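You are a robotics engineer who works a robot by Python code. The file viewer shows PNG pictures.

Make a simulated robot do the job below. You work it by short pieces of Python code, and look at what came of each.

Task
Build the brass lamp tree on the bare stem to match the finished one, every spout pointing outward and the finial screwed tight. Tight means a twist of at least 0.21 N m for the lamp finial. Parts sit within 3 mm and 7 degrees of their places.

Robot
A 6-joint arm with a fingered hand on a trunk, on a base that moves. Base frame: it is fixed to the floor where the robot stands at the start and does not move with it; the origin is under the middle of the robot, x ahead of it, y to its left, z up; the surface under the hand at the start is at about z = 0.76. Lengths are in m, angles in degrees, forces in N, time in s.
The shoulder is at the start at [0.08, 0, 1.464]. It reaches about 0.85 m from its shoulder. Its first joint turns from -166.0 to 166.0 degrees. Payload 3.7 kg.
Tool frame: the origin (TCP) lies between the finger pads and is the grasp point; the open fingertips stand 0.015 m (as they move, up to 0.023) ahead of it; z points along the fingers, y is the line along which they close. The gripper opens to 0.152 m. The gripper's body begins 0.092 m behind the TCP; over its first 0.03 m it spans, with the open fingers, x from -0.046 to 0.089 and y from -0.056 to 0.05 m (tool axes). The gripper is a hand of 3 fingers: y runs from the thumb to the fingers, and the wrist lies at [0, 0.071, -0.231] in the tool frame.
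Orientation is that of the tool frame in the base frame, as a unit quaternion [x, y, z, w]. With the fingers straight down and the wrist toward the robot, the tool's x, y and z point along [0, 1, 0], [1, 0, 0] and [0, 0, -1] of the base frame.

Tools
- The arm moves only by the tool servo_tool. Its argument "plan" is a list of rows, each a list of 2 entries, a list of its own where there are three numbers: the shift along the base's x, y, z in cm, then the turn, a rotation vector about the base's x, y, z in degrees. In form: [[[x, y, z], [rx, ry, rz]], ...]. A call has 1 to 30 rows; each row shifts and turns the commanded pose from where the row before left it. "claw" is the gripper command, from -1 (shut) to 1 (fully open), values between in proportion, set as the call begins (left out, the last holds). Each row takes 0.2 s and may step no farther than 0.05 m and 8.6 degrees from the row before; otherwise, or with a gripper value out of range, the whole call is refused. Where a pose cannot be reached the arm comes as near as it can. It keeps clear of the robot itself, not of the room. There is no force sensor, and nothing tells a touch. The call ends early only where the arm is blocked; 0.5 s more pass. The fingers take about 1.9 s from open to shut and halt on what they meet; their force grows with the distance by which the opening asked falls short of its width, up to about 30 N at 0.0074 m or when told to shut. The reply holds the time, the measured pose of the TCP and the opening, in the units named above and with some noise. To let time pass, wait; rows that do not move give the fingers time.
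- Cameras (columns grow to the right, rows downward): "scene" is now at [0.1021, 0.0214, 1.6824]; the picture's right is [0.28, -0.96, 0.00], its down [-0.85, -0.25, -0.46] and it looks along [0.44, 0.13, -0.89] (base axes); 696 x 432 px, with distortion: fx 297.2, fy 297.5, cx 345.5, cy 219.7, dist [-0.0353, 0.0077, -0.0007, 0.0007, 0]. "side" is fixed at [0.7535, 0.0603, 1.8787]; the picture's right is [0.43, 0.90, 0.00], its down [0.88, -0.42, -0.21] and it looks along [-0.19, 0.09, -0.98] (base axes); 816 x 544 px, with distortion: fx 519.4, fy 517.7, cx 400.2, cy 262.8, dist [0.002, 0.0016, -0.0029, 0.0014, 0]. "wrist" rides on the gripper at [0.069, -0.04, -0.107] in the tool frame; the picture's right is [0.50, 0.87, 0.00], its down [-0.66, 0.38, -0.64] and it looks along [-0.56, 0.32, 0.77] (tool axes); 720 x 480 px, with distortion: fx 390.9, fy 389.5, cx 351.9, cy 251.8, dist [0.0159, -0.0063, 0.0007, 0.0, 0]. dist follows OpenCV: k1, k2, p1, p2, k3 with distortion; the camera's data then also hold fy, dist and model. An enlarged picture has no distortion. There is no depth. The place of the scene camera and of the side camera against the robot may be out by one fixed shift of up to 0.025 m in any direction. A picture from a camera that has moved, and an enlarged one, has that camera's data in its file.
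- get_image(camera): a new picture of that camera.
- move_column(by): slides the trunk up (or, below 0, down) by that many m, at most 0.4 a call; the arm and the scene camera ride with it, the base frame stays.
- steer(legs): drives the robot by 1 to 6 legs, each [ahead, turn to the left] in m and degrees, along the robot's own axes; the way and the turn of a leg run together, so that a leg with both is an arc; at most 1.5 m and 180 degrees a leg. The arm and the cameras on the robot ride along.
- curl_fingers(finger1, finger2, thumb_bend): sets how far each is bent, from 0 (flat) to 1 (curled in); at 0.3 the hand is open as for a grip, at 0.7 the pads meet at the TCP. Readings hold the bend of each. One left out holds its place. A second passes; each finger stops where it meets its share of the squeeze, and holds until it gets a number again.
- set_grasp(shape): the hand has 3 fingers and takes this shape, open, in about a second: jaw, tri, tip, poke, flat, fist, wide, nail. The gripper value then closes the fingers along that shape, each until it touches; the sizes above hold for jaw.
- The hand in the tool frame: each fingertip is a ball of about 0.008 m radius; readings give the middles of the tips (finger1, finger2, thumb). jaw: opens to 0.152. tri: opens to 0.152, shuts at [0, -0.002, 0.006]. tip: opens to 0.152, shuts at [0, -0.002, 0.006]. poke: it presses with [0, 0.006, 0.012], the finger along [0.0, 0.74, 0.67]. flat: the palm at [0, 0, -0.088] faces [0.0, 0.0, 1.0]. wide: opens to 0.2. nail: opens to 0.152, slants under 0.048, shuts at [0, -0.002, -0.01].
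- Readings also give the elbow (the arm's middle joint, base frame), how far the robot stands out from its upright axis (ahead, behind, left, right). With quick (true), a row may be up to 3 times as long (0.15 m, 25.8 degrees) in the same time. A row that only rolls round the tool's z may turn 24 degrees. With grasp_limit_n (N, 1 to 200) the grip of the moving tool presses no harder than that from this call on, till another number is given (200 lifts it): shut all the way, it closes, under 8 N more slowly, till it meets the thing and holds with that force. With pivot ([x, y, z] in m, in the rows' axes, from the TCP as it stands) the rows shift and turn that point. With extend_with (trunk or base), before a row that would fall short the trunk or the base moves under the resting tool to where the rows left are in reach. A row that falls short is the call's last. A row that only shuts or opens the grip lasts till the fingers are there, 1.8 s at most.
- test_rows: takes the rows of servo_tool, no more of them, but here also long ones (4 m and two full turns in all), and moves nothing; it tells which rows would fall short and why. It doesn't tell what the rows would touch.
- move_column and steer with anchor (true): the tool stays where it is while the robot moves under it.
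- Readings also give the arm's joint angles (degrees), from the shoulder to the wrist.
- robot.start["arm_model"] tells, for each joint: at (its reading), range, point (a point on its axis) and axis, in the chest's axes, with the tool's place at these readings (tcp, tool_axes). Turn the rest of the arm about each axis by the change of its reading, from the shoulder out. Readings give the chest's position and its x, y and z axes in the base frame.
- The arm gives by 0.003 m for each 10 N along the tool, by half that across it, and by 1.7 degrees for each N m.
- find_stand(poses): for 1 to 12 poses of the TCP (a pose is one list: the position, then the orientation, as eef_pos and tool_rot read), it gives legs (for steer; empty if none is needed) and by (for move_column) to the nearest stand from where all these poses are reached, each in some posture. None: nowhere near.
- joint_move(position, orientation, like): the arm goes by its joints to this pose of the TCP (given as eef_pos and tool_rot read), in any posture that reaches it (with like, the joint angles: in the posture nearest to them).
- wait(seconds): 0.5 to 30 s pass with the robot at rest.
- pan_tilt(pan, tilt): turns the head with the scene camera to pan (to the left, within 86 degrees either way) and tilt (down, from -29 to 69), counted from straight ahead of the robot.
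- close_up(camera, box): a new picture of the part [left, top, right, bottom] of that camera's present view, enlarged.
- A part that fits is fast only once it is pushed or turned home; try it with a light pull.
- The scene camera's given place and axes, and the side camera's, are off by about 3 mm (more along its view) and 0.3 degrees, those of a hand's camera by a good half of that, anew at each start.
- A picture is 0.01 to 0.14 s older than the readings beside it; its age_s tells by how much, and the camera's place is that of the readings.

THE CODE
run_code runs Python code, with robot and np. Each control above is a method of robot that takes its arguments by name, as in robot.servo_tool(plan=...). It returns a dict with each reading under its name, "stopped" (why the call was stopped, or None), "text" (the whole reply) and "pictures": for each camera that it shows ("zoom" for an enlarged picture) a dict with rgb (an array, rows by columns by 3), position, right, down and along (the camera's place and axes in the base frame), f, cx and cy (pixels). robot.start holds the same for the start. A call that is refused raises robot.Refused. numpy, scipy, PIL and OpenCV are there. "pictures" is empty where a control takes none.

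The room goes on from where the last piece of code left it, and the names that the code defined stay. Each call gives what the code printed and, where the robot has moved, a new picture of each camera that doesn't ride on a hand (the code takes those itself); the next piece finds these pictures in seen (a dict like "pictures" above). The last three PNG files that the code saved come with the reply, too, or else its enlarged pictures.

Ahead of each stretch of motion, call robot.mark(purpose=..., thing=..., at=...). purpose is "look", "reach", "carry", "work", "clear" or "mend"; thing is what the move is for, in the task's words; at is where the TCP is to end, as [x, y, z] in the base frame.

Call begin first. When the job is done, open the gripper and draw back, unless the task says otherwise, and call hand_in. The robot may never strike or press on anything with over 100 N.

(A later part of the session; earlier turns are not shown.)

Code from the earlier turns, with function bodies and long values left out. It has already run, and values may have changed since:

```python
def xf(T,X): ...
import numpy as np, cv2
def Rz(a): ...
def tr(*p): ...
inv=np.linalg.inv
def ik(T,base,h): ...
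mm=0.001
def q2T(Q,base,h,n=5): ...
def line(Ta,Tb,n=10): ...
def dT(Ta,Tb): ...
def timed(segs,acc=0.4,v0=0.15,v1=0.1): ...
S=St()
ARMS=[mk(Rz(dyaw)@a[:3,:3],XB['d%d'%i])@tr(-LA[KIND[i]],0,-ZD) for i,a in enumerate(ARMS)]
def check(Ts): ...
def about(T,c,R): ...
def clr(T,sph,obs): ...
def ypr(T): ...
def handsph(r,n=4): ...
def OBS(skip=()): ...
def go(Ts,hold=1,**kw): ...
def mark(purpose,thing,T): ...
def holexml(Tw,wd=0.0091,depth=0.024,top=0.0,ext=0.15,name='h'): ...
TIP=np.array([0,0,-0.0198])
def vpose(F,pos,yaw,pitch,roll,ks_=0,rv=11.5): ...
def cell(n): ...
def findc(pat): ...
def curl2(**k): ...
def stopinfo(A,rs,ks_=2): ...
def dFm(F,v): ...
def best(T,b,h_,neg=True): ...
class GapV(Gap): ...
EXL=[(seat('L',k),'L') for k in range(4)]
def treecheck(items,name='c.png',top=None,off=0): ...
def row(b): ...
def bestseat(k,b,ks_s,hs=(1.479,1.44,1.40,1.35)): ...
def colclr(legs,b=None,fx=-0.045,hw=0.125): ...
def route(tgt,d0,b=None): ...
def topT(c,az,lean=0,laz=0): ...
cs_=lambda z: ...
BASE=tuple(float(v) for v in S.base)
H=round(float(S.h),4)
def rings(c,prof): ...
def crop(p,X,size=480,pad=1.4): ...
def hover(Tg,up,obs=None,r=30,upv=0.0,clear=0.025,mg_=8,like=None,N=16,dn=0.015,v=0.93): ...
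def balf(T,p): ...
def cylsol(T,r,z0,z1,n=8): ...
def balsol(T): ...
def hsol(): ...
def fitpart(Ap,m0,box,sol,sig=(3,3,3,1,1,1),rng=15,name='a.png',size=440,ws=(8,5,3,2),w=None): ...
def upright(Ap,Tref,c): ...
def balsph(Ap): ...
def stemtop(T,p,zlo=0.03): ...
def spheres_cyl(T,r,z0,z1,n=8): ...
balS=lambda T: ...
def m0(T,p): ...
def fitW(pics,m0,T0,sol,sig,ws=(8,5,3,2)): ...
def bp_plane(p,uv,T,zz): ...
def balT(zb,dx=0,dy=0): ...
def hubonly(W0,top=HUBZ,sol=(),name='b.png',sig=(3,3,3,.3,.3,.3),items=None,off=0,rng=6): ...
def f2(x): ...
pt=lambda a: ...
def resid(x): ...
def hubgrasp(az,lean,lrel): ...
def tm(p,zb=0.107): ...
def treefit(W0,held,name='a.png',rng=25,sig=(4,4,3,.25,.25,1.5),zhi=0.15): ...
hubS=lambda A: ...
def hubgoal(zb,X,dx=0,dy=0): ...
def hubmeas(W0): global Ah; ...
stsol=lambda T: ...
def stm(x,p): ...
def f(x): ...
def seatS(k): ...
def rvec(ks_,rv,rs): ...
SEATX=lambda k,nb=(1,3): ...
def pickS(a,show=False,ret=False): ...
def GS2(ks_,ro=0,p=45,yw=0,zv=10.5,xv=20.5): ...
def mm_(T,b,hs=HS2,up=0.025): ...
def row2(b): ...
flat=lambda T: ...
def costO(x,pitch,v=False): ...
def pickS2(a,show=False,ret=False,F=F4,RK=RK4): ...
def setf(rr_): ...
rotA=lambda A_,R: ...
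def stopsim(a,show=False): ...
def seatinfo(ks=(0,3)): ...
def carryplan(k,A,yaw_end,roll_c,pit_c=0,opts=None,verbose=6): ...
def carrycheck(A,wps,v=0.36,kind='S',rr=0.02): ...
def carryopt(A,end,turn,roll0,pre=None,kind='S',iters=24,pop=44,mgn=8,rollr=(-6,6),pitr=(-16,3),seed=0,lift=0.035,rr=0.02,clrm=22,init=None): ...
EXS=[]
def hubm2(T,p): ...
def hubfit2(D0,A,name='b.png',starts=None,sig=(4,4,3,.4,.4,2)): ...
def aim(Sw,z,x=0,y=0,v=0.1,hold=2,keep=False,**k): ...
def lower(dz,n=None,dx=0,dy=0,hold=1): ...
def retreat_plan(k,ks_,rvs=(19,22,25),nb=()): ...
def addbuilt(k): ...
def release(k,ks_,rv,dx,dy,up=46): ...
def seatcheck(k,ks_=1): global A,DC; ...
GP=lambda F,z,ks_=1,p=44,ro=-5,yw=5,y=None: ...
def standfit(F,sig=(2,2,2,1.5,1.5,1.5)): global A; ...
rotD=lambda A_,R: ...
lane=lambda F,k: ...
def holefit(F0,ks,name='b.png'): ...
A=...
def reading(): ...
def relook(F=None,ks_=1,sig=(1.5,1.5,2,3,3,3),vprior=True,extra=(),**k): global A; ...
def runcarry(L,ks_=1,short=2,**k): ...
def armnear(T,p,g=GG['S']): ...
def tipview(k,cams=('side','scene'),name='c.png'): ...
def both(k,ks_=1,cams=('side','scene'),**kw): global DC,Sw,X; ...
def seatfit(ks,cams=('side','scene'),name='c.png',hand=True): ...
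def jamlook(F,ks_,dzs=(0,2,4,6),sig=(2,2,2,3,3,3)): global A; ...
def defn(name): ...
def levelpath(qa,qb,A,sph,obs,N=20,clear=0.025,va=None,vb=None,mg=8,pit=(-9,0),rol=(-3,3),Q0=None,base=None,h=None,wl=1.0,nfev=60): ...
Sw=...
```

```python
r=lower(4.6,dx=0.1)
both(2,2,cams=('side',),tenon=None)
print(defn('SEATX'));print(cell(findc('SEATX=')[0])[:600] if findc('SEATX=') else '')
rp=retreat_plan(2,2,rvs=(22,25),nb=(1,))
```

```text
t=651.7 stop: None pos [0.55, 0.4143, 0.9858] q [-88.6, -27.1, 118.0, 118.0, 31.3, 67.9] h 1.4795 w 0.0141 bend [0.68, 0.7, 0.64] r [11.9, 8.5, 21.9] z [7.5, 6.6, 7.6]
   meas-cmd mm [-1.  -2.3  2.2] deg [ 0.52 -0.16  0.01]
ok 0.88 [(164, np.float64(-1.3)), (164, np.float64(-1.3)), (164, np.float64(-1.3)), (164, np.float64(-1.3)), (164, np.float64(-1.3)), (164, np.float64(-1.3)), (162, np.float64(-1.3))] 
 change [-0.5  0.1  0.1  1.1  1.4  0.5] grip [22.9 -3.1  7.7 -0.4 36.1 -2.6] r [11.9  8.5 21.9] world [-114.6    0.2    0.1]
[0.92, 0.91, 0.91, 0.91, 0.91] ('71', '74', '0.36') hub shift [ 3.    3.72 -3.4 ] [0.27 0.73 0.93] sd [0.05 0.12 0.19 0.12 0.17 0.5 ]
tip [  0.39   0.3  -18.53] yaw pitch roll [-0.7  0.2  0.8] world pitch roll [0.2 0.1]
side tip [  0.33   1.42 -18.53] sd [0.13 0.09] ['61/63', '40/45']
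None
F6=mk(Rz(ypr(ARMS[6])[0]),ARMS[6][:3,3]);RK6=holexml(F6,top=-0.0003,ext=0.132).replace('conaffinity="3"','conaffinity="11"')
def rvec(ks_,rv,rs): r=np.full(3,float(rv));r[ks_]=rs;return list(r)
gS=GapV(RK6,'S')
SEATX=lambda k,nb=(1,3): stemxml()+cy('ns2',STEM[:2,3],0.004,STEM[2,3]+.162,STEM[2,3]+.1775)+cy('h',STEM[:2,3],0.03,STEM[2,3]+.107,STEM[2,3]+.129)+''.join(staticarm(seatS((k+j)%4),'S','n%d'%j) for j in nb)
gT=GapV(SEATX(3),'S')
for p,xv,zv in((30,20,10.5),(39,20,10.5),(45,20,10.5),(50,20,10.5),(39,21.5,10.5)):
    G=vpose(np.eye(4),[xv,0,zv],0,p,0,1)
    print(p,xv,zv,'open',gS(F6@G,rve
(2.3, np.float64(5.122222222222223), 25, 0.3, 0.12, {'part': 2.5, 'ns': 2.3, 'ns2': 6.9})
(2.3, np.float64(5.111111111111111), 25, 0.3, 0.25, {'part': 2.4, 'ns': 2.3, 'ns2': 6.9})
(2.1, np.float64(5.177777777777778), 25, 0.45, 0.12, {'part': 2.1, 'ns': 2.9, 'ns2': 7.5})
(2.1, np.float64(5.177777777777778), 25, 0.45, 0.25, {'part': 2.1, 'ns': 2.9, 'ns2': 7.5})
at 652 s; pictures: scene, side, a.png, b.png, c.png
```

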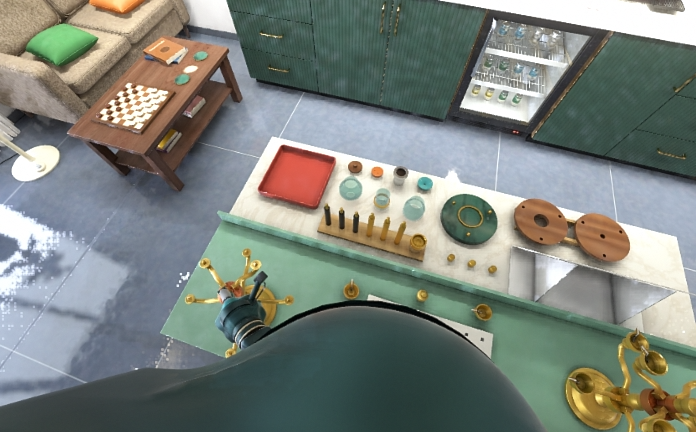

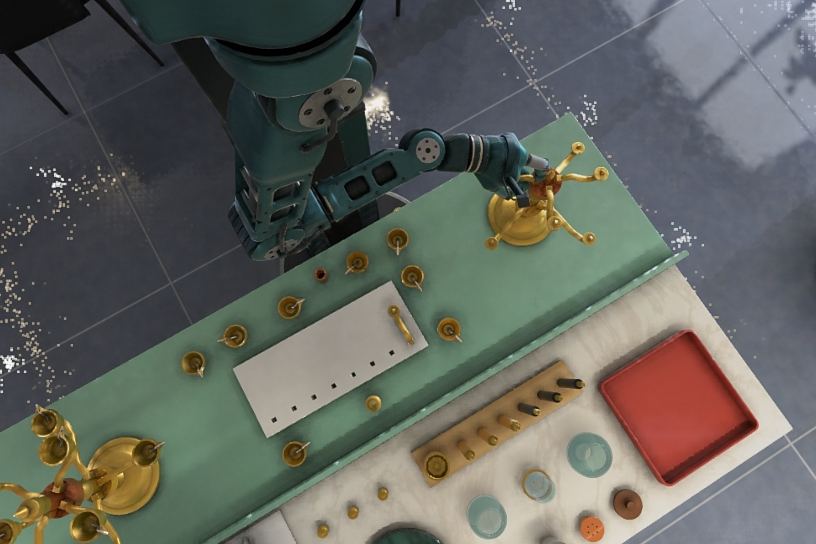

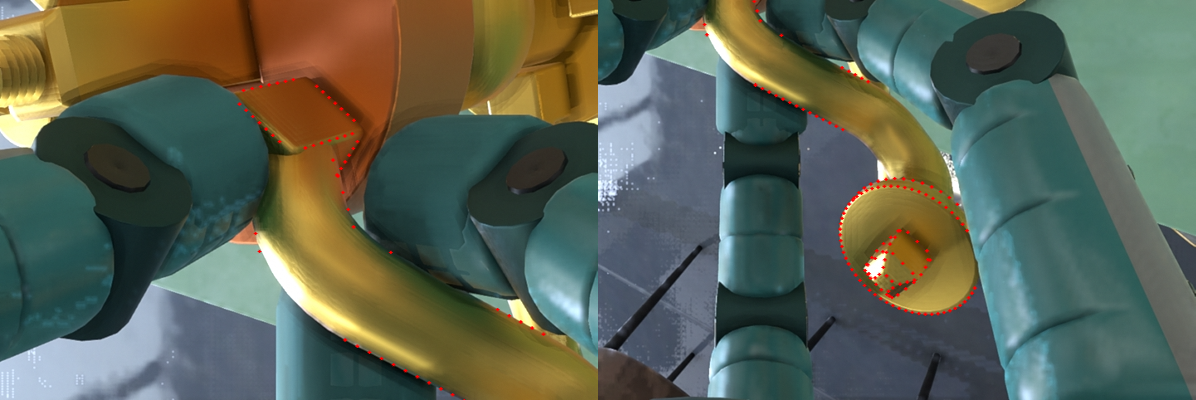

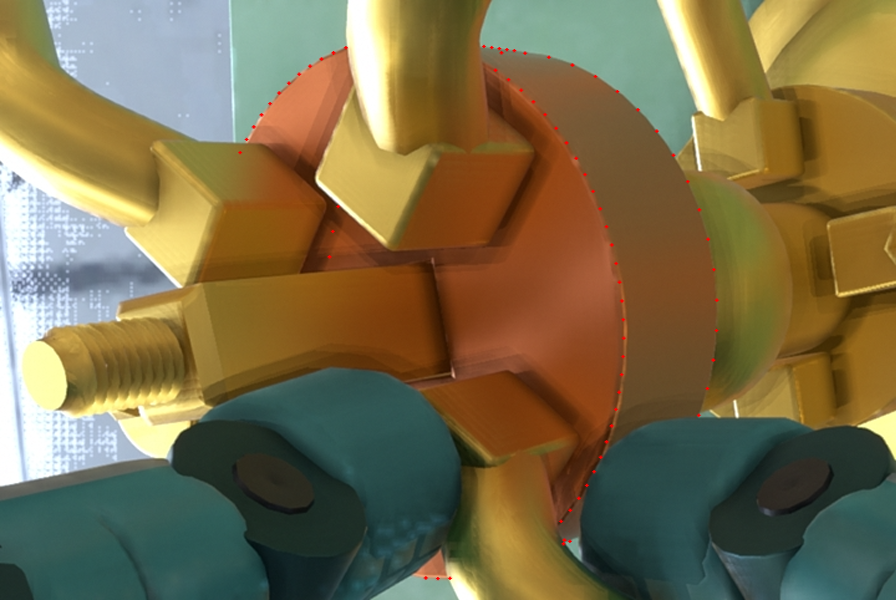

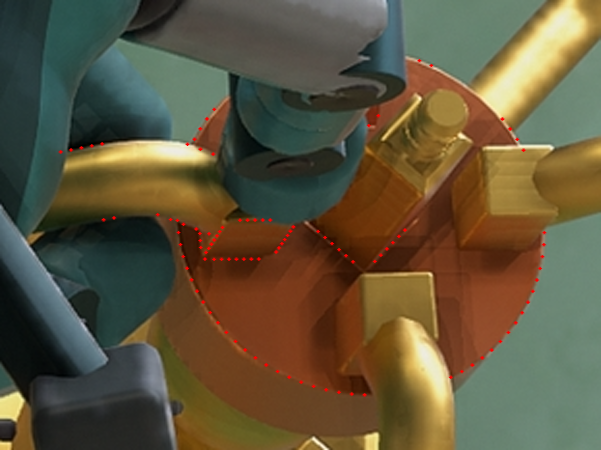

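```python
ok=release(2,2,25,0.4,0.15);print(ok)
if ok:
    addbuilt(2);seatcheck(2,2)
    F0=flat(ARMS[0])
    for ro in (-10,-6,-3,0):
        for yw in (5,10,15):
            print(ro,yw,[int(min(best(GP(F0,13.3,0,p,ro,yw),BASE,h)[0],best(tr(0,0,.04)@GP(F0,13.3,0,p,ro,yw),BASE,h)[0])) for h in (1.479,1.44) for p in (44,36)],'seat',[int(min(best(vpose(seatS(1),[22,0.14*yw,7.5],yw,37,ro,0),BASE,h)[0],best(dFm(seatS(1),[8,0,30])@vpose(seatS(1),[22,0.14*yw,7.5],yw,37,ro,0),BASE,h)[0])) for h in (1.479,1.45,1.42,1.40)])
```

```text
margin 17.631951756993487
t=653.0 stop: None pos [0.5499, 0.4142, 0.9854] q [-88.6, -27.1, 118.0, 117.9, 31.3, 68.0] h 1.4795 w 0.022 bend [0.63, 0.65, 0.64] r [20.6, 17.7, 21.9] z [7.4, 6.6, 7.6]
[[0.0184, 0.0092, 0.0074], [-0.0153, 0.0089, 0.0066], [-0.0003, -0.0219, 0.0076]] meas-cmd [-1.1 -2.4  1.8]
t=655.2 stop: None pos [0.5484, 0.3929, 1.028] q [-89.4, -31.0, 129.5, 127.0, 36.2, 57.0] h 1.4795 w 0.0254 bend [0.61, 0.61, 0.64] r [25.7, 25.1, 21.0] z [6.3, 5.3, 7.5]
   meas-cmd mm [-2.1 -3.9 -1.5] deg [ 0.31 -0.11  0.  ]
True
hub ok 0.82 arm ok 0.89
tip [  0.66   0.54 -18.47] yaw pitch roll [0.  0.  0.5] world pitch roll [ 0.2 -0.2]
-10 5 [15, 13, 8, 6] seat [-3, 0, 4, 6]
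-10 10 [11, 9, 5, 3] seat [1, 4, 8, 10]
-10 15 [9, 7, 2, 0] seat [6, 9, 12, 14]
-6 5 [19, 11, 13, 5] seat [0, 3, 6, 8]
-6 10 [15, 13, 9, 6] seat [4, 7, 10, 12]
-6 15 [12, 10, 5, 3] seat [9, 12, 14, 16]
-3 5 [13, 5, 6, 0] seat [1, 4, 7, 9]
-3 10 [18, 11, 12, 5] seat [6, 9, 12, 14]
-3 15 [15, 13, 8, 6] seat [11, 13, 16, 16]
0 5 [2, -1, -5, -7] seat [3, 6, 9, 11]
0 10 [11, 4, 4, -1] seat [7, 10, 13, 13]
0 15 [18, 10, 11, 4] seat [12, 15, 17, 13]
at 655 s; pictures: scene, side, b.png, a.png
```

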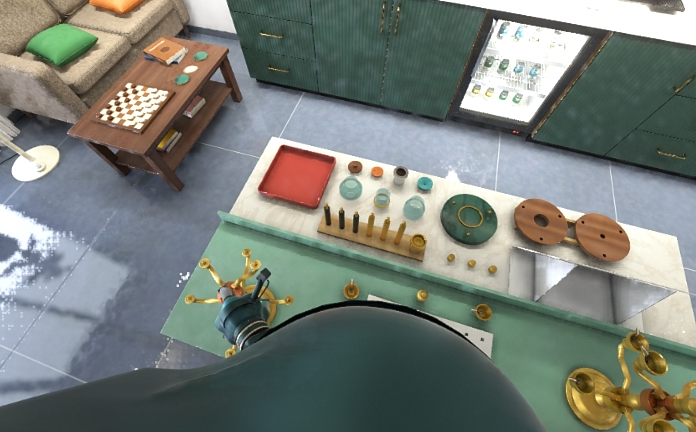

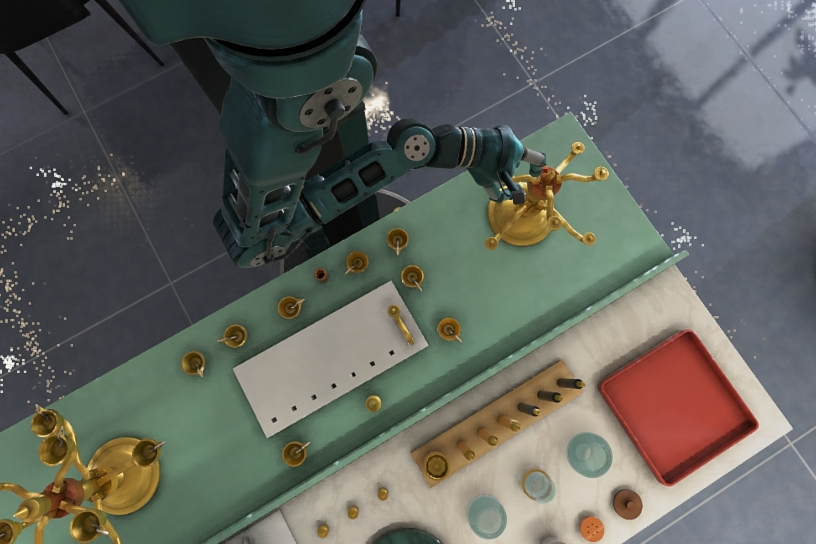

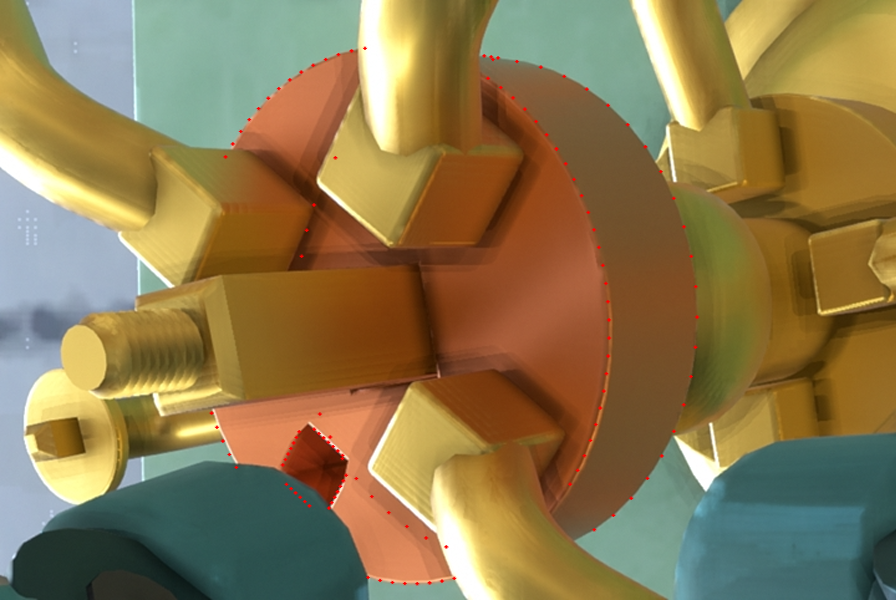

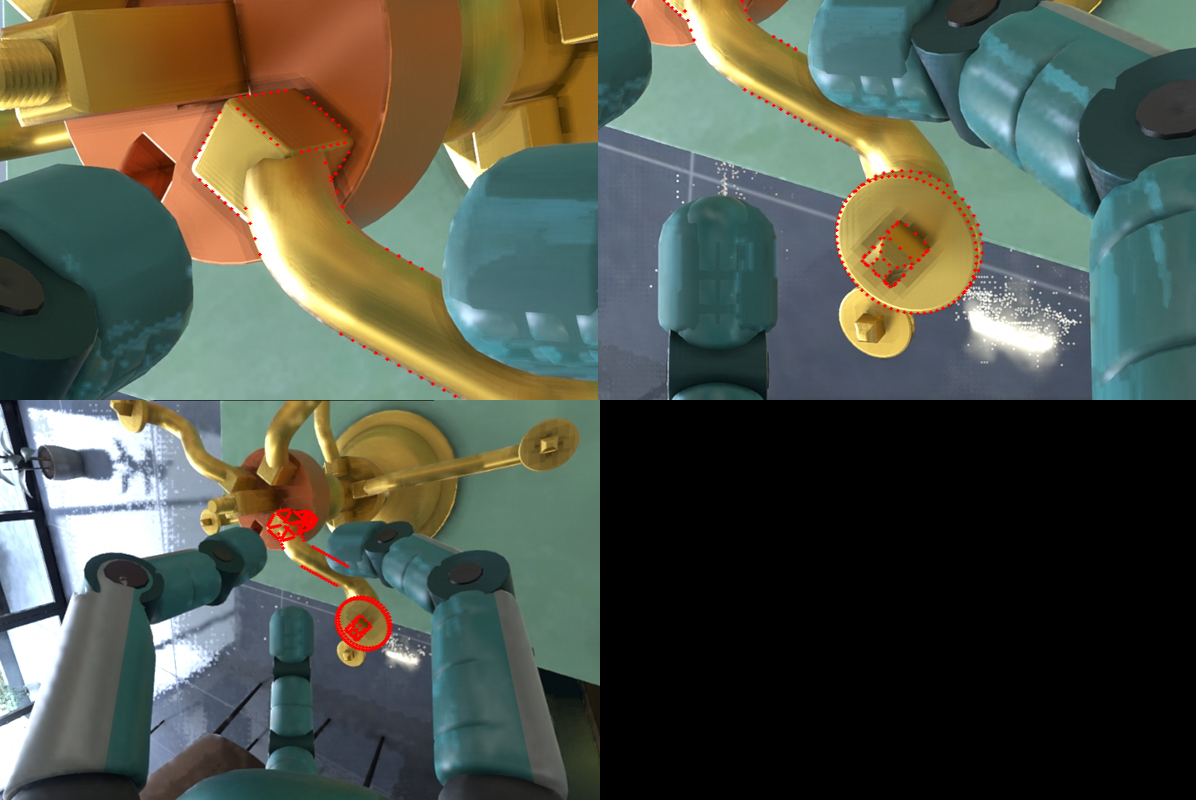

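```python
g0r=GapV(holexml(F0,top=-0.0003,ext=0.132).replace('conaffinity="3"','conaffinity="11"'),'S')
TA=GP(F0,13.3,0,44,-4,8)
c=[g0r(tr(0,0,u)@TA,[26,20.5,20.5],None,F0) for u in (0,.006,.012,.02,.03)];print(c[0],{n:min(a[n] for a in c) for n in c[0]},best(TA,BASE,H))
print(clr(TA,handsph(0.026),[o for o in OBS() if o[0][:2] not in('a0','ra','ta')]))
def qtrack(Ts,q=None,h=None):
    q=S.q if q is None else q;Q=[]
    for T in Ts:
        q=min(ik(T,BASE,h or H)[0],key=lambda a:np.abs(a-q).sum());Q.append(q)
    return np.array(Q)
def optpath2(qa,qb,sph,obs,N=20,clear=0.03,va=None,vb=None,mg=8,Q0=None,h=None):
    return levelpath(qa,qb,np.eye(4),sph,obs,N=N,clear=clear,va=va,vb=vb,mg=mg,Q0=Q0,h=h,wl=0,free=True)
exec(defn('levelpath').replace('nfev=60)','nfev=60,free=False)').replace('0.1*(pi-np.mean(pit)),0.1*(ri-np.mean(rol)),','(0 if free else 0.1)*(pi-np.mean(pit)),(0 if free else 0.1)*(ri-np.mean(rol)),(2.5 if free else 0)*(R[1:-1,:,2]-(R[0,:,2]+(R[-1,:,2]-R[0,:,2])*s[1:-1])),'))
sp=handsph(0.026);ob=OBS();T1=tr(0,0,0.015)@S.cmd;Th=tr(0,0,0.032)@TA;T2=tr(0,0,0.012)@Th
qa=qtrack([T1])[0];qb=best(T2,BASE,H)[1];print(qa.round(0),qb.round(0))
Q=optpath2(qa,qb,sp,ob,va=[0,-0.3,0.8],vb=[0,0,-1],clear=0.035)
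print(np.array([np.r_[q,T[:3,3]*1000,clr(T,sp,ob)[0]] for q,T in zip(Q,q2T(Q,BASE,H,1))][::2]).round(0).astype(int))
mid=q2T(Q,BASE,H);mid[0]=T1;mid[-1]=T2
Ts=timed([(line(S.cmd,T1),0.3),(mid,0.85),(line(T2,Th),0.3)],acc=0.25);print(len(Ts),qtrack(Ts)[:,3:].round(0).astype(int).T);print(check(Ts[:31]))
```

```text
{'part': 3.9, 'h': -0.7} {'part': 2.9, 'h': -0.7} (np.float64(26.462786390234513), array([ 50.6485, -18.8071,  81.5004,  35.6413, -88.5372, -19.4994]))
(np.float64(29.8), 'sp1')
[-89. -30. 133. 132.  39.  51.] [ 51. -23.  95.  36. -96. -14.]
cost 35.5
[[ -89  -30  133  132   39   51  550  397 1045   26]
 [ -80  -32  132  127   27   57  580  400 1061   42]
 [ -67  -30  128  119   16   61  637  407 1073   42]
 [ -52  -25  121  110    2   63  703  409 1072   35]
 [ -38  -20  112   99  -16   61  758  395 1047   40]
 [ -23  -18  106   88  -36   57  790  358 1007   72]
 [  -7  -18  102   77  -57   48  798  299  963   48]
 [  10  -18  100   65  -76   37  785  230  924   57]
 [  26  -19   99   54  -90   22  757  165  893   65]
 [  40  -21   98   44  -97    5  723  118  870   33]
 [  51  -23   95   36  -96  -14  698   98  852   23]]
22 [[129 131 130 127 122 116 110 104  98  93  88  83  79  74  68  62  56  50  43  38  36  36]
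 [ 36  38  34  27  19  11   2  -8 -17 -26 -35 -44 -53 -63 -72 -81 -88 -94 -97 -97 -96 -94]
 [ 55  52  53  57  60  62  62  62  61  59  57  54  50  46  40  33  25  16   3  -8 -14 -15]]
test: every row is in reach
every row is in reach
at 655 s; pictures: scene, side
```

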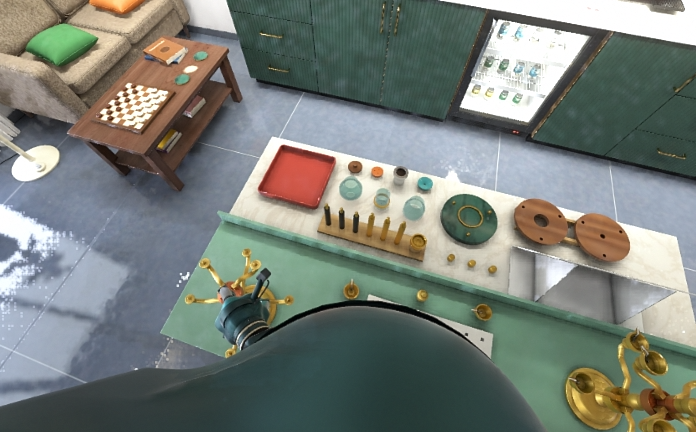

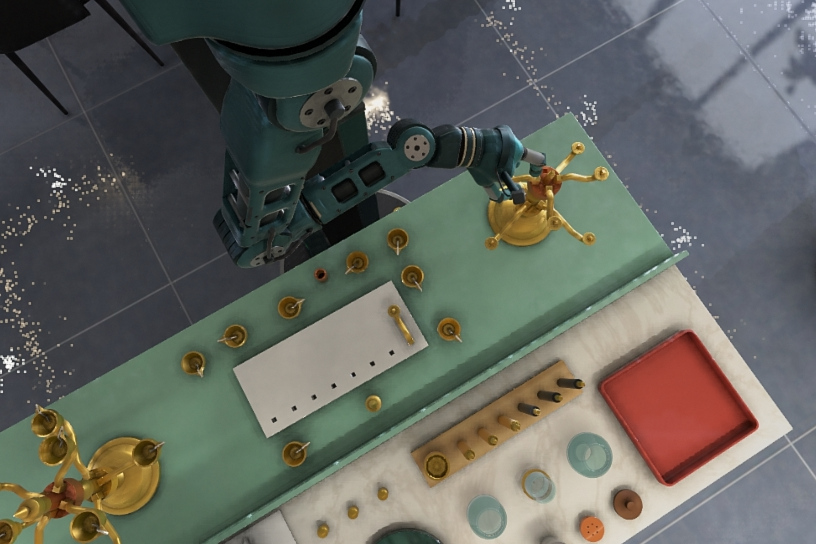

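```python
mark('reach','short arm',TA)
r=go(Ts,hold=2)
if not r['stopped']:
    Fm_=standfit(tr(2*mm,2*mm,0)@F0)
    treecheck(EXS+EXL,'b.png')
```

```text
t=660.1 stop: None pos [0.6959, 0.0954, 0.8416] q [51.5, -21.6, 91.6, 35.4, -95.1, -15.7] h 1.4795 w 0.0254 bend [0.61, 0.61, 0.64] r [25.7, 25.1, 21.0] z [6.3, 5.3, 7.5]
   meas-cmd mm [-2.2 -2.5  1.7] deg [0.2  0.05 0.07]
ok 0.87 in F [-2.3 -0.6  0.8] [-0.1  1.2  0.2] tips [[0.9, 2.7, 68.0], [26.1, 26.1, 41.7], [29.4, -13.9, 44.0]]
S 65 disc off (radial, tangential) [0.06 0.86] ray [0.43 0.39]
S -25 disc off (radial, tangential) [-0.49  0.53] ray [-0.26  0.31]
S -115 disc off (radial, tangential) [-0.24  0.34] ray [-0.19 -0.39]
L 21 disc off (radial, tangential) [0.53 1.88] ray [0.09 0.44]
L 111 disc off (radial, tangential) [-0.32  2.65] ray [0.58 0.05]
L -159 disc off (radial, tangential) [0.39 3.71] ray [ 0.18 -0.44]
L -69 disc off (radial, tangential) [1.93 2.74] ray [-0.31 -0.05]
at 660 s; pictures: scene, side, a.png, b.png
```

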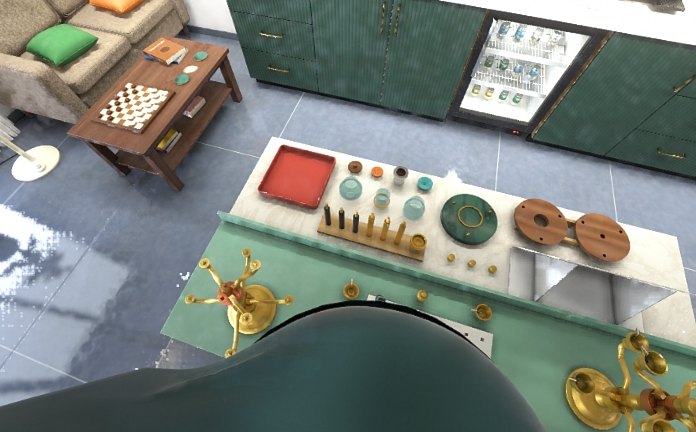

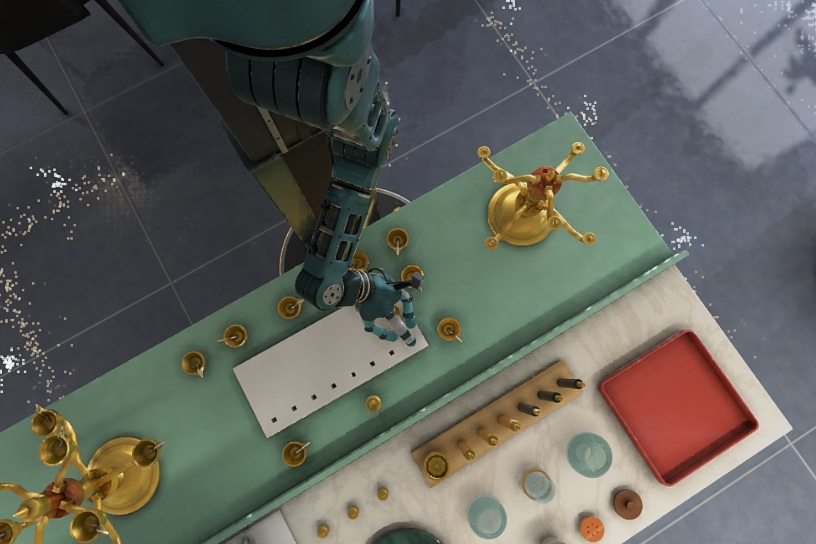

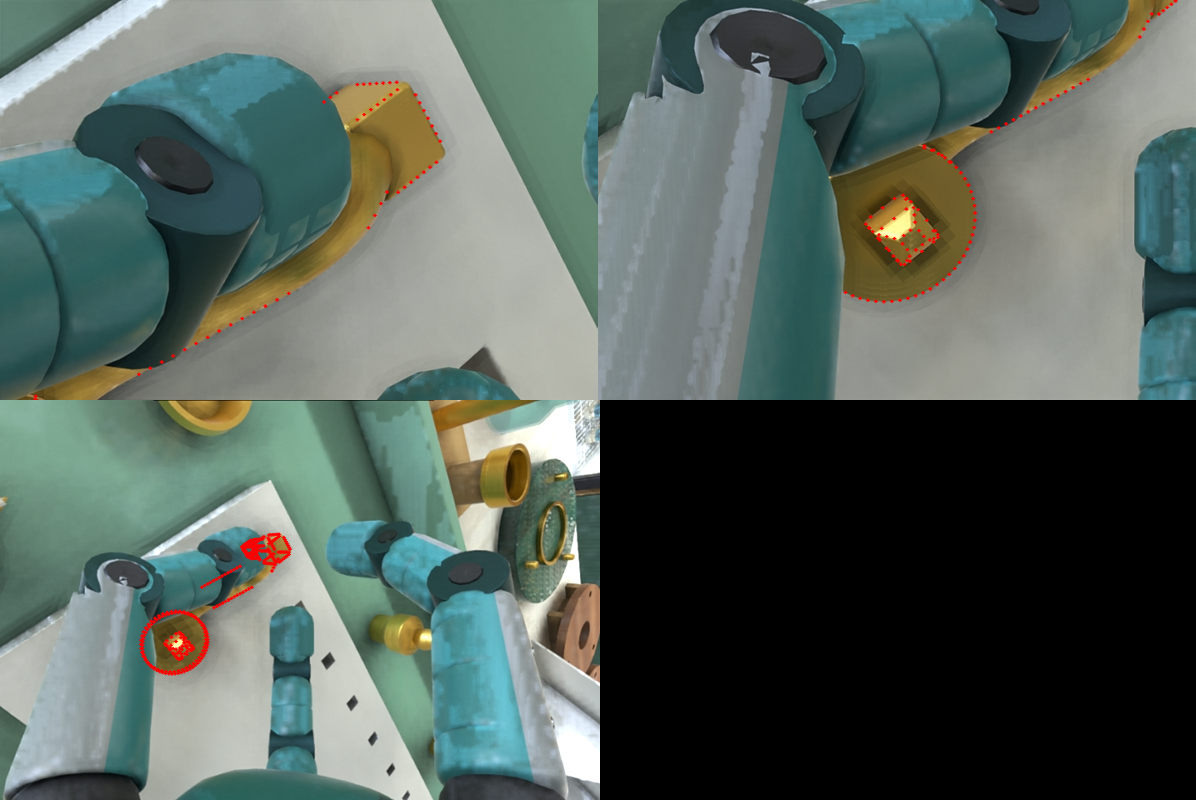

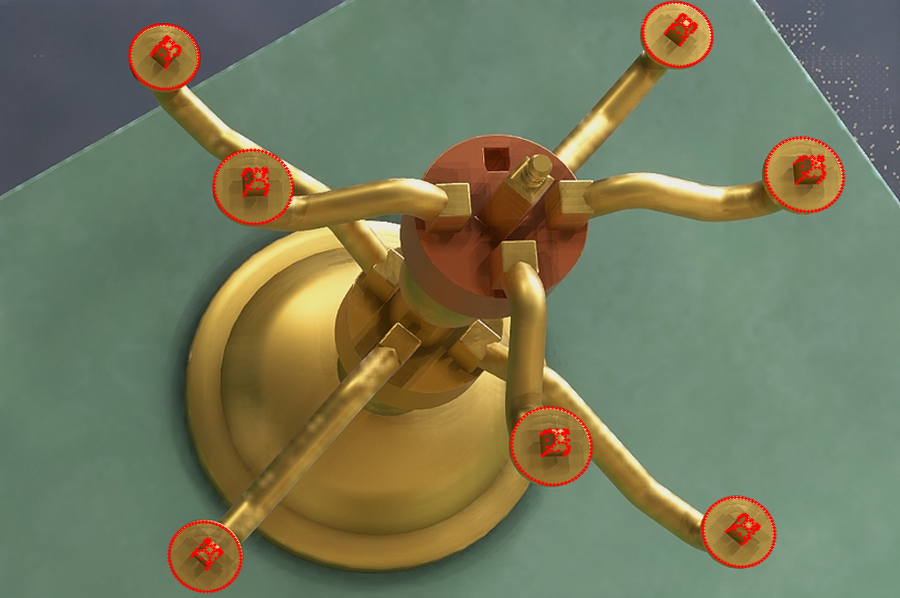

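```python
TA=GP(Fm_,15.3,0,44,-3,8)
r=go(timed([(line(S.cmd,tr(0,0,0.012)@TA),0.18)],acc=0.1,v0=0.08,v1=0.05),hold=1)
Fm_=standfit(Fm_)
if S.ok>0.75:
    TA=GP(Fm_,15.0,0,44,-3,8);print((inv(Fm_)[:3,:3]@dT(S.cmd,TA)[0]*1000).round(1))
    r=go(line(S.cmd,TA,4),hold=1)
    curl2(finger2=0.70,thumb_bend=0.70)
    _=standfit(Fm_,sig=(1.5,1.5,2.5,2,2,2));stopinfo(A,(S.rt[0]*1000,21),0)
```

```text
t=661.0 stop: None pos [0.7012, 0.0995, 0.8246] q [49.0, -20.6, 87.3, 35.9, -90.3, -16.2] h 1.4795 w 0.0254 bend [0.61, 0.61, 0.64] r [25.7, 25.1, 21.0] z [6.3, 5.3, 7.5]
   meas-cmd mm [-1.1 -1.3  1.8] deg [0.17 0.03 0.26]
ok 0.84 in F [-0.4 -0.3 -2.1] [0.  1.1 0.5] tips [[-2.6, 0.5, 52.9], [22.5, 24.2, 26.8], [25.7, -15.9, 28.5]]
[ -0.4  -0.3 -14.4]
t=662.2 stop: None pos [0.7009, 0.0983, 0.8103] q [48.8, -19.1, 82.5, 36.1, -87.5, -17.9] h 1.4795 w 0.0254 bend [0.61, 0.61, 0.64] r [25.7, 25.1, 21.0] z [6.3, 5.3, 7.5]
   meas-cmd mm [-1.7 -2.8  1.9] deg [0.32 0.07 0.21]
t=663.5 stop: None pos [0.6992, 0.0999, 0.8094] q [48.7, -19.2, 82.5, 36.1, -87.5, -17.9] h 1.4788 w 0.0163 bend [0.61, 0.65, 0.7] r [25.7, 16.6, 9.9] z [6.3, 7.3, 7.3]
[[0.022, 0.0132, 0.0063], [-0.0148, 0.0076, 0.0073], [-0.0004, -0.0099, 0.0073]] meas-cmd [-3.4 -1.2  1. ]
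ok 0.92 in F [-0.1  1.8  2.1] [ 1.   1.8 -3.2] tips [[-3.0, -4.1, 36.3], [20.4, 12.4, 12.4], [20.3, -10.2, 14.9]]
stop dome in arm frame [(np.float64(25.65618833731932), [-5.4, -4.8, 36.0]), (21, [-2.0, -4.4, 32.8])] V tips [[20.4, 12.4, 12.4], [20.3, -10.2, 14.9]] stop tip [-3.  -4.1 36.3]
at 663 s; pictures: scene, side, a.png
```

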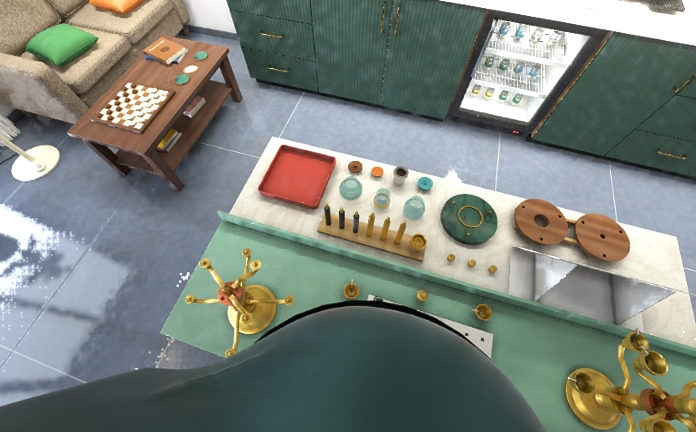

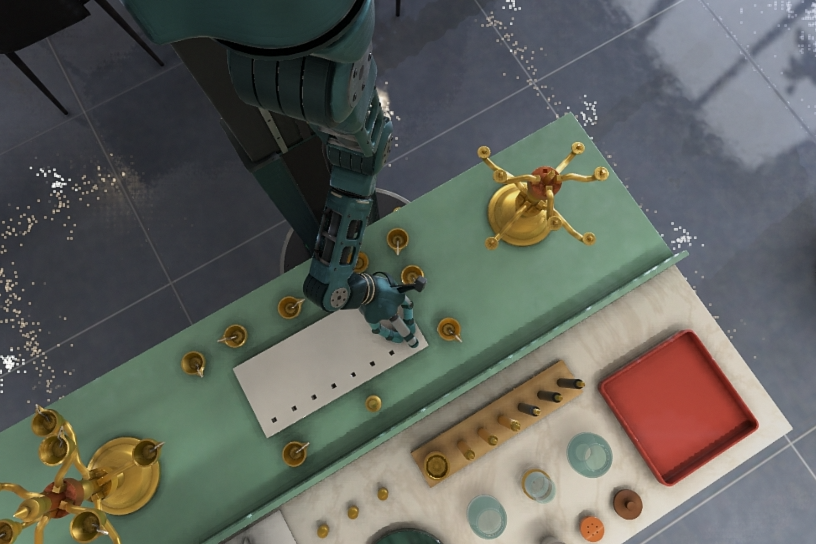

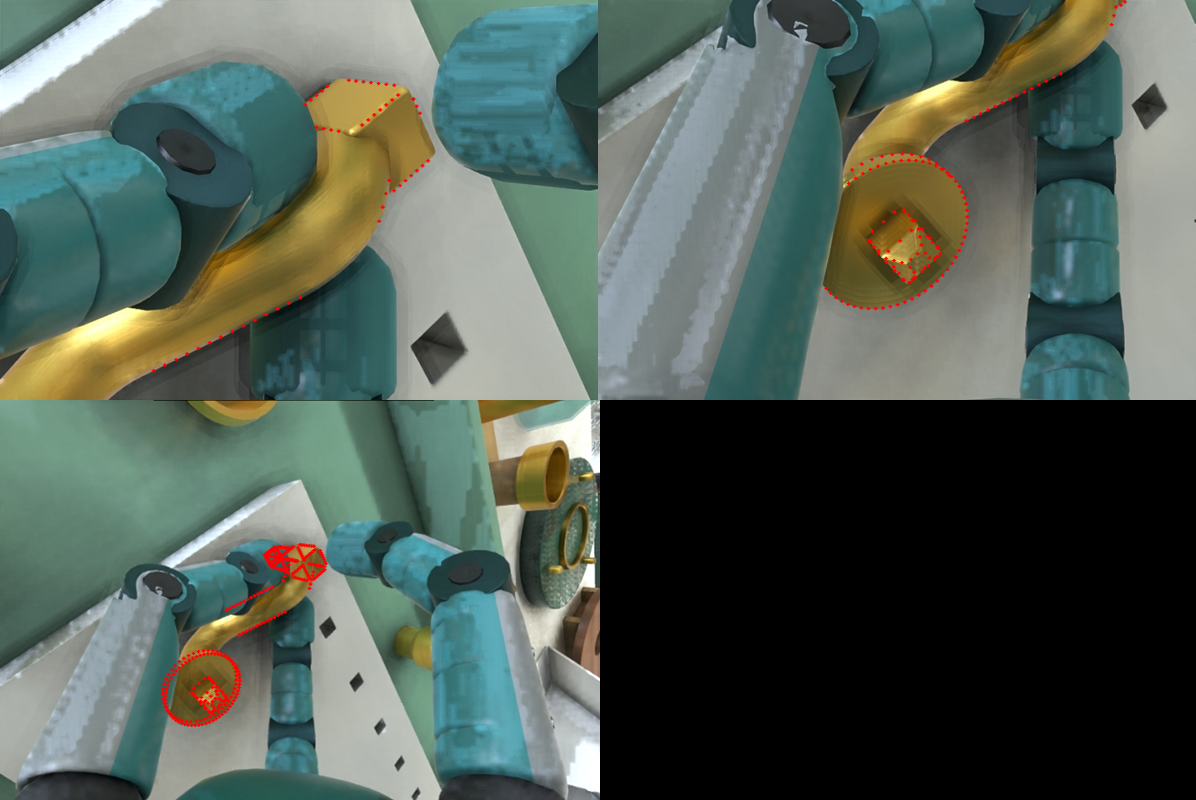

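```python
r=go([S.cmd,dFm(Fm_,[-0.6,0,-3.0])@S.cmd],hold=1)
curl2(finger2=0.703,thumb_bend=0.70)
jamlook(Fm_,0)
```

```text
t=664.3 stop: None pos [0.699, 0.1001, 0.806] q [48.4, -18.9, 81.6, 36.2, -87.0, -18.0] h 1.4789 w 0.0151 bend [0.61, 0.66, 0.7] r [25.7, 13.6, 7.7] z [6.3, 8.0, 6.2]
   meas-cmd mm [-4.2 -1.1  0.6] deg [0.3  0.35 0.3 ]
t=665.6 stop: None pos [0.702, 0.0991, 0.8069] q [48.5, -18.8, 81.5, 36.1, -86.9, -18.1] h 1.4789 w 0.0161 bend [0.61, 0.68, 0.7] r [25.7, 11.5, 10.1] z [6.3, 6.9, 7.2]
[[0.022, 0.0132, 0.0063], [-0.0097, 0.0061, 0.0069], [0.0, -0.0101, 0.0072]] meas-cmd [-1.2 -2.1  1.5]
[(154, [(37, 55), (145, 167)]), (154, [(37, 55), (145, 167)]), (154, [(37, 55), (145, 167)]), (154, [(37, 55), (145, 167)]), (154, [(37, 55), (145, 167)]), (152, [(36, 55), (145, 167)])]
  fit ['39/55 med 0.32', '143/166 med 0.19']
tube (y,z) at x=-15,0,15: [-9.09, -8.68] [0.47, -3.24] [10.03, 2.19] hump x 4.2 tenon end [-12.36  -4.07  41.53]
in F [27.7  3.1 27.8  4.7 -1.9 -1.7] tip [  0.6  -0.4 -16.5] sd [0.1 0.1 0.1 0.1 0.1 0.1]
stop dome in arm frame [(np.float64(25.65618833731932), [-4.0, -1.8, 32.3]), (21, [-0.7, -1.7, 28.9]), (20, [-0.0, -1.6, 28.1])] V tips [[19.2, 9.3, 9.5], [19.9, -9.6, 9.9]] stop tip [-1.4 -1.2 32.3]
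ok 0.82 [20.  -1.1  8.   3.4 45.8 -1.2] tip [  0.6  -0.4 -16.5] [ 4.7 -1.9 -1.7]
at 666 s; pictures: scene, side, a.png
```

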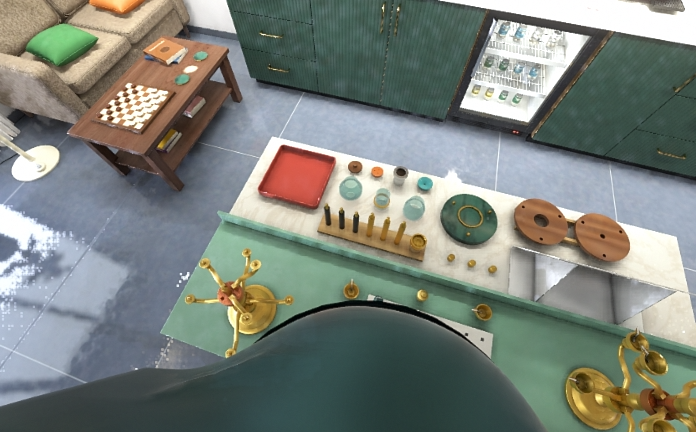

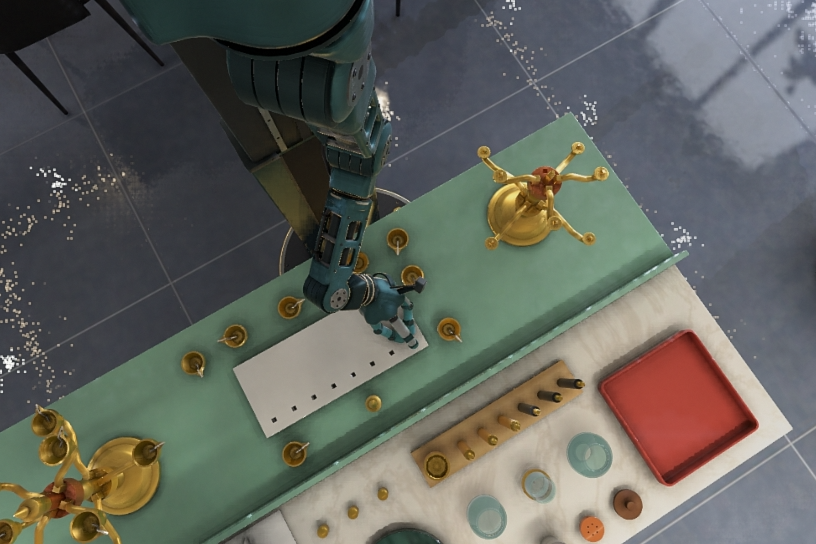

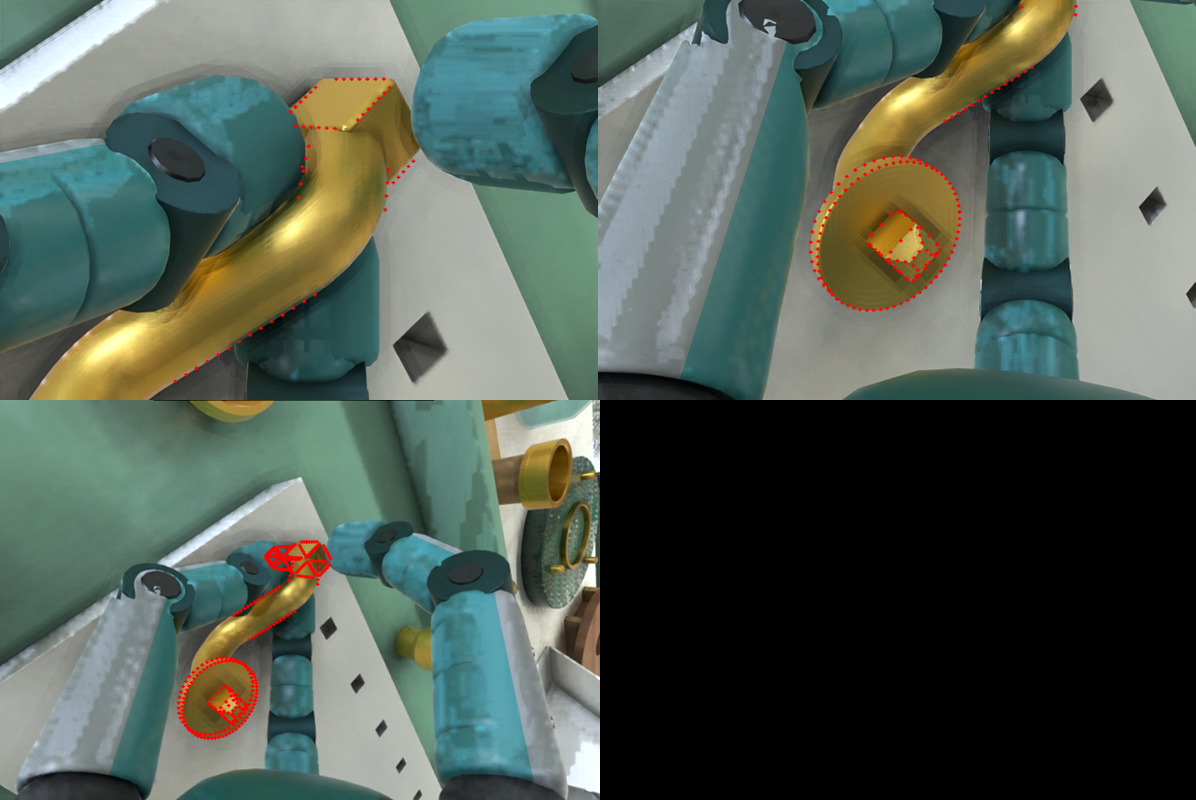

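```python
r=go([S.cmd,dFm(Fm_,[0,-1.6,2.0])@S.cmd],hold=2)
if S.rt[[1,2]].max()>0.009: curl2(finger2=0.705,thumb_bend=0.708)
jamlook(Fm_,0,dzs=(2,4,6))
```

```text
t=666.3 stop: None pos [0.7014, 0.0996, 0.8079] q [48.1, -19.2, 82.3, 36.3, -86.9, -17.6] h 1.4789 w 0.0147 bend [0.61, 0.68, 0.7] r [25.7, 10.7, 7.7] z [6.3, 7.4, 5.5]
   meas-cmd mm [-1.7 -3.2  0.5] deg [0.08 0.09 0.12]
t=667.6 stop: None pos [0.7013, 0.0996, 0.8081] q [48.2, -19.2, 82.3, 36.3, -86.9, -17.6] h 1.4789 w 0.0156 bend [0.61, 0.69, 0.7] r [25.7, 9.5, 9.2] z [6.3, 6.7, 5.1]
[[0.022, 0.0132, 0.0063], [-0.0079, 0.0053, 0.0067], [0.0003, -0.0092, 0.0051]] meas-cmd [-1.8 -3.2  0.7]
[(150, [(40, 54), (130, 145)]), (147, [(38, 54), (131, 146)]), (146, [(38, 54), (130, 146)]), (146, [(38, 54), (130, 146)]), (144, [(37, 54), (130, 146)])]
  fit ['42/56 med 0.56', '132/145 med 0.21']
tube (y,z) at x=-15,0,15: [-11.09, -9.99] [-1.9, -4.88] [7.3, 0.23] hump x 6.2 tenon end [-11.85  -1.57  40.36]
in F [28.  -0.8 31.3  3.1 -1.   3. ] tip [ -0.   -0.1 -12.6] sd [0.1 0.1 0.1 0.2 0.1 0.1]
stop dome in arm frame [(np.float64(25.65618833731932), [-4.2, 0.2, 30.4]), (21, [-0.9, 0.2, 27.0]), (20, [-0.2, 0.2, 26.3])] V tips [[18.4, 8.5, 8.2], [21.1, -7.8, 10.9]] stop tip [-1.7  0.9 30.4]
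ok 0.85 [20.1 -0.4  6.5  4.9 45.3 -5.9] tip [ -0.   -0.1 -12.6] [ 3.1 -1.   3. ]
at 668 s; pictures: scene, side, a.png
```

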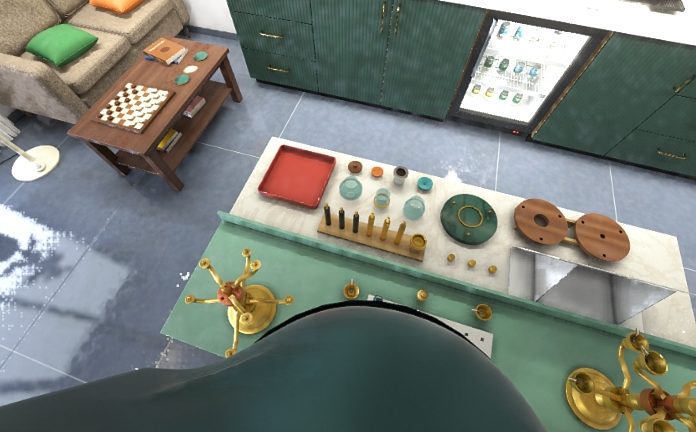

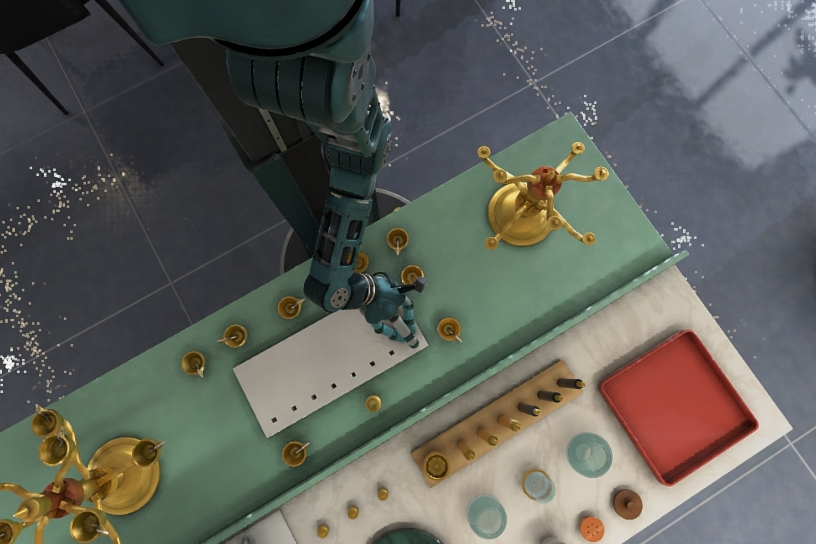

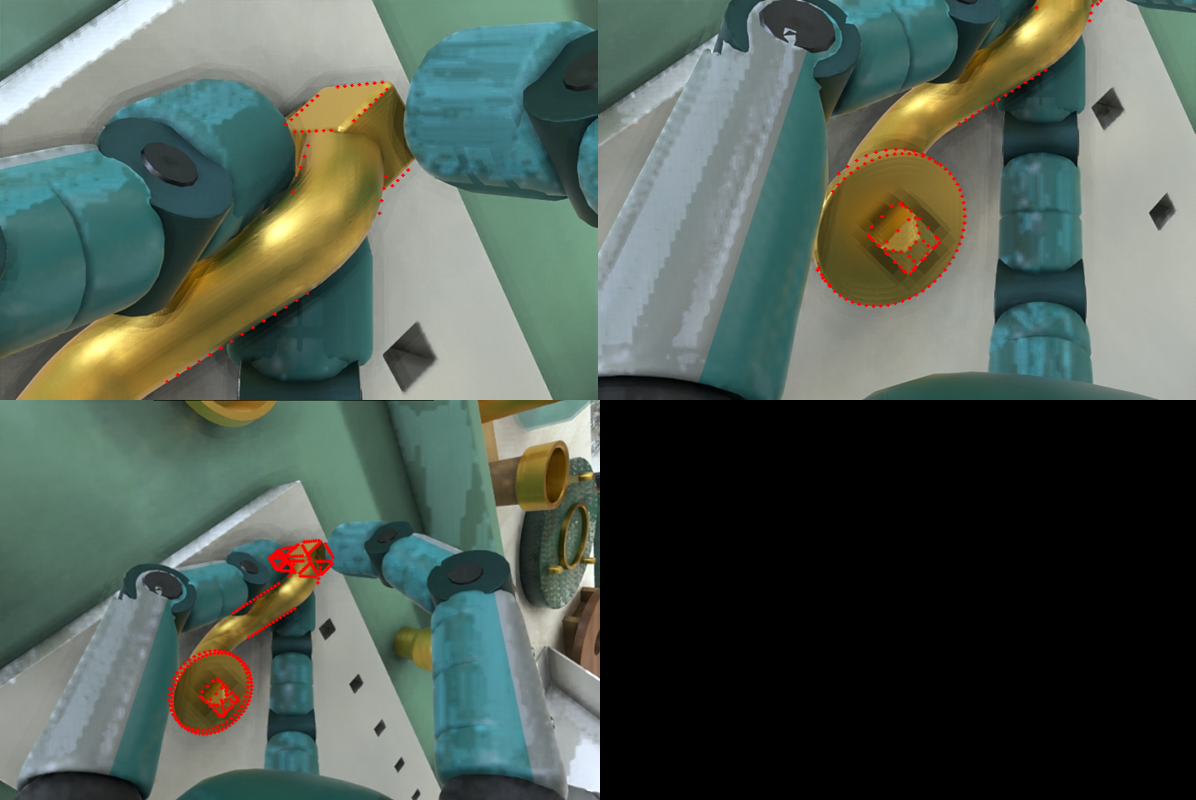

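```python
Aw=S.cmd@A;R_=Fm_[:3,:3];T=about(S.cmd,xf(Aw,[0.0205,0,0.019])[0],R_@Rz(4)@R_.T);print(best(T,BASE,H)[0])
r=go(line(S.cmd,T,1),hold=1)
relook(Fm_,0,tenon=None,sig=(2,2,2,3,3,3),extra=(Rz(-4),));stopinfo(A,(S.rt[0]*1000,21,20),0)
print('now',[(r_,g0r(F0@inv(A),[r_,22,22],None,F0)['part']) for r_ in (19,20,21,22,23)]);print(xf(inv(Fm_)@S.cmd@A,TIP)*1000,ypr(inv(Fm_)@S.cmd@A))
```

```text
26.472264448126097
t=668.5 stop: None pos [0.7012, 0.0994, 0.8098] q [48.7, -17.6, 81.3, 34.3, -89.9, -20.7] h 1.4789 w 0.0164 bend [0.61, 0.69, 0.69] r [25.7, 9.7, 9.9] z [6.3, 6.6, 7.0]
   meas-cmd mm [-2.  -3.4  2.4] deg [0.13 0.12 0.25]
ok 0.86 [(179, np.float64(-2.6)), (179, np.float64(-2.6)), (179, np.float64(-2.6)), (179, np.float64(-2.6)), (179, np.float64(-2.6)), (179, np.float64(-2.6)), (179, np.float64(-2.6)), (176, np.float64(-2.5))] 
 change [-0.1  2.4  1.3 -4.2 -1.1 -0.5] grip [20.4 -3.   4.6  5.5 46.  -1.6] r [25.7  9.7  9.9] world [-169.6   -2.1   -1.2]
stop dome in arm frame [(np.float64(25.65618833731932), [-3.5, -4.3, 28.9]), (21, [-0.3, -4.1, 25.5]), (20, [0.4, -4.1, 24.7])] V tips [[18.7, 6.0, 7.1], [20.7, -11.1, 6.6]] stop tip [-1.  -3.6 28.9]
now [(19, -3.3), (20, -2.3), (21, -1.3), (22, -0.4), (23, 0.3)]
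[[  0.058   -0.5743 -11.1426]] [ 6.6 -2.1 -1.2]
at 668 s; pictures: scene, side, a.png
```

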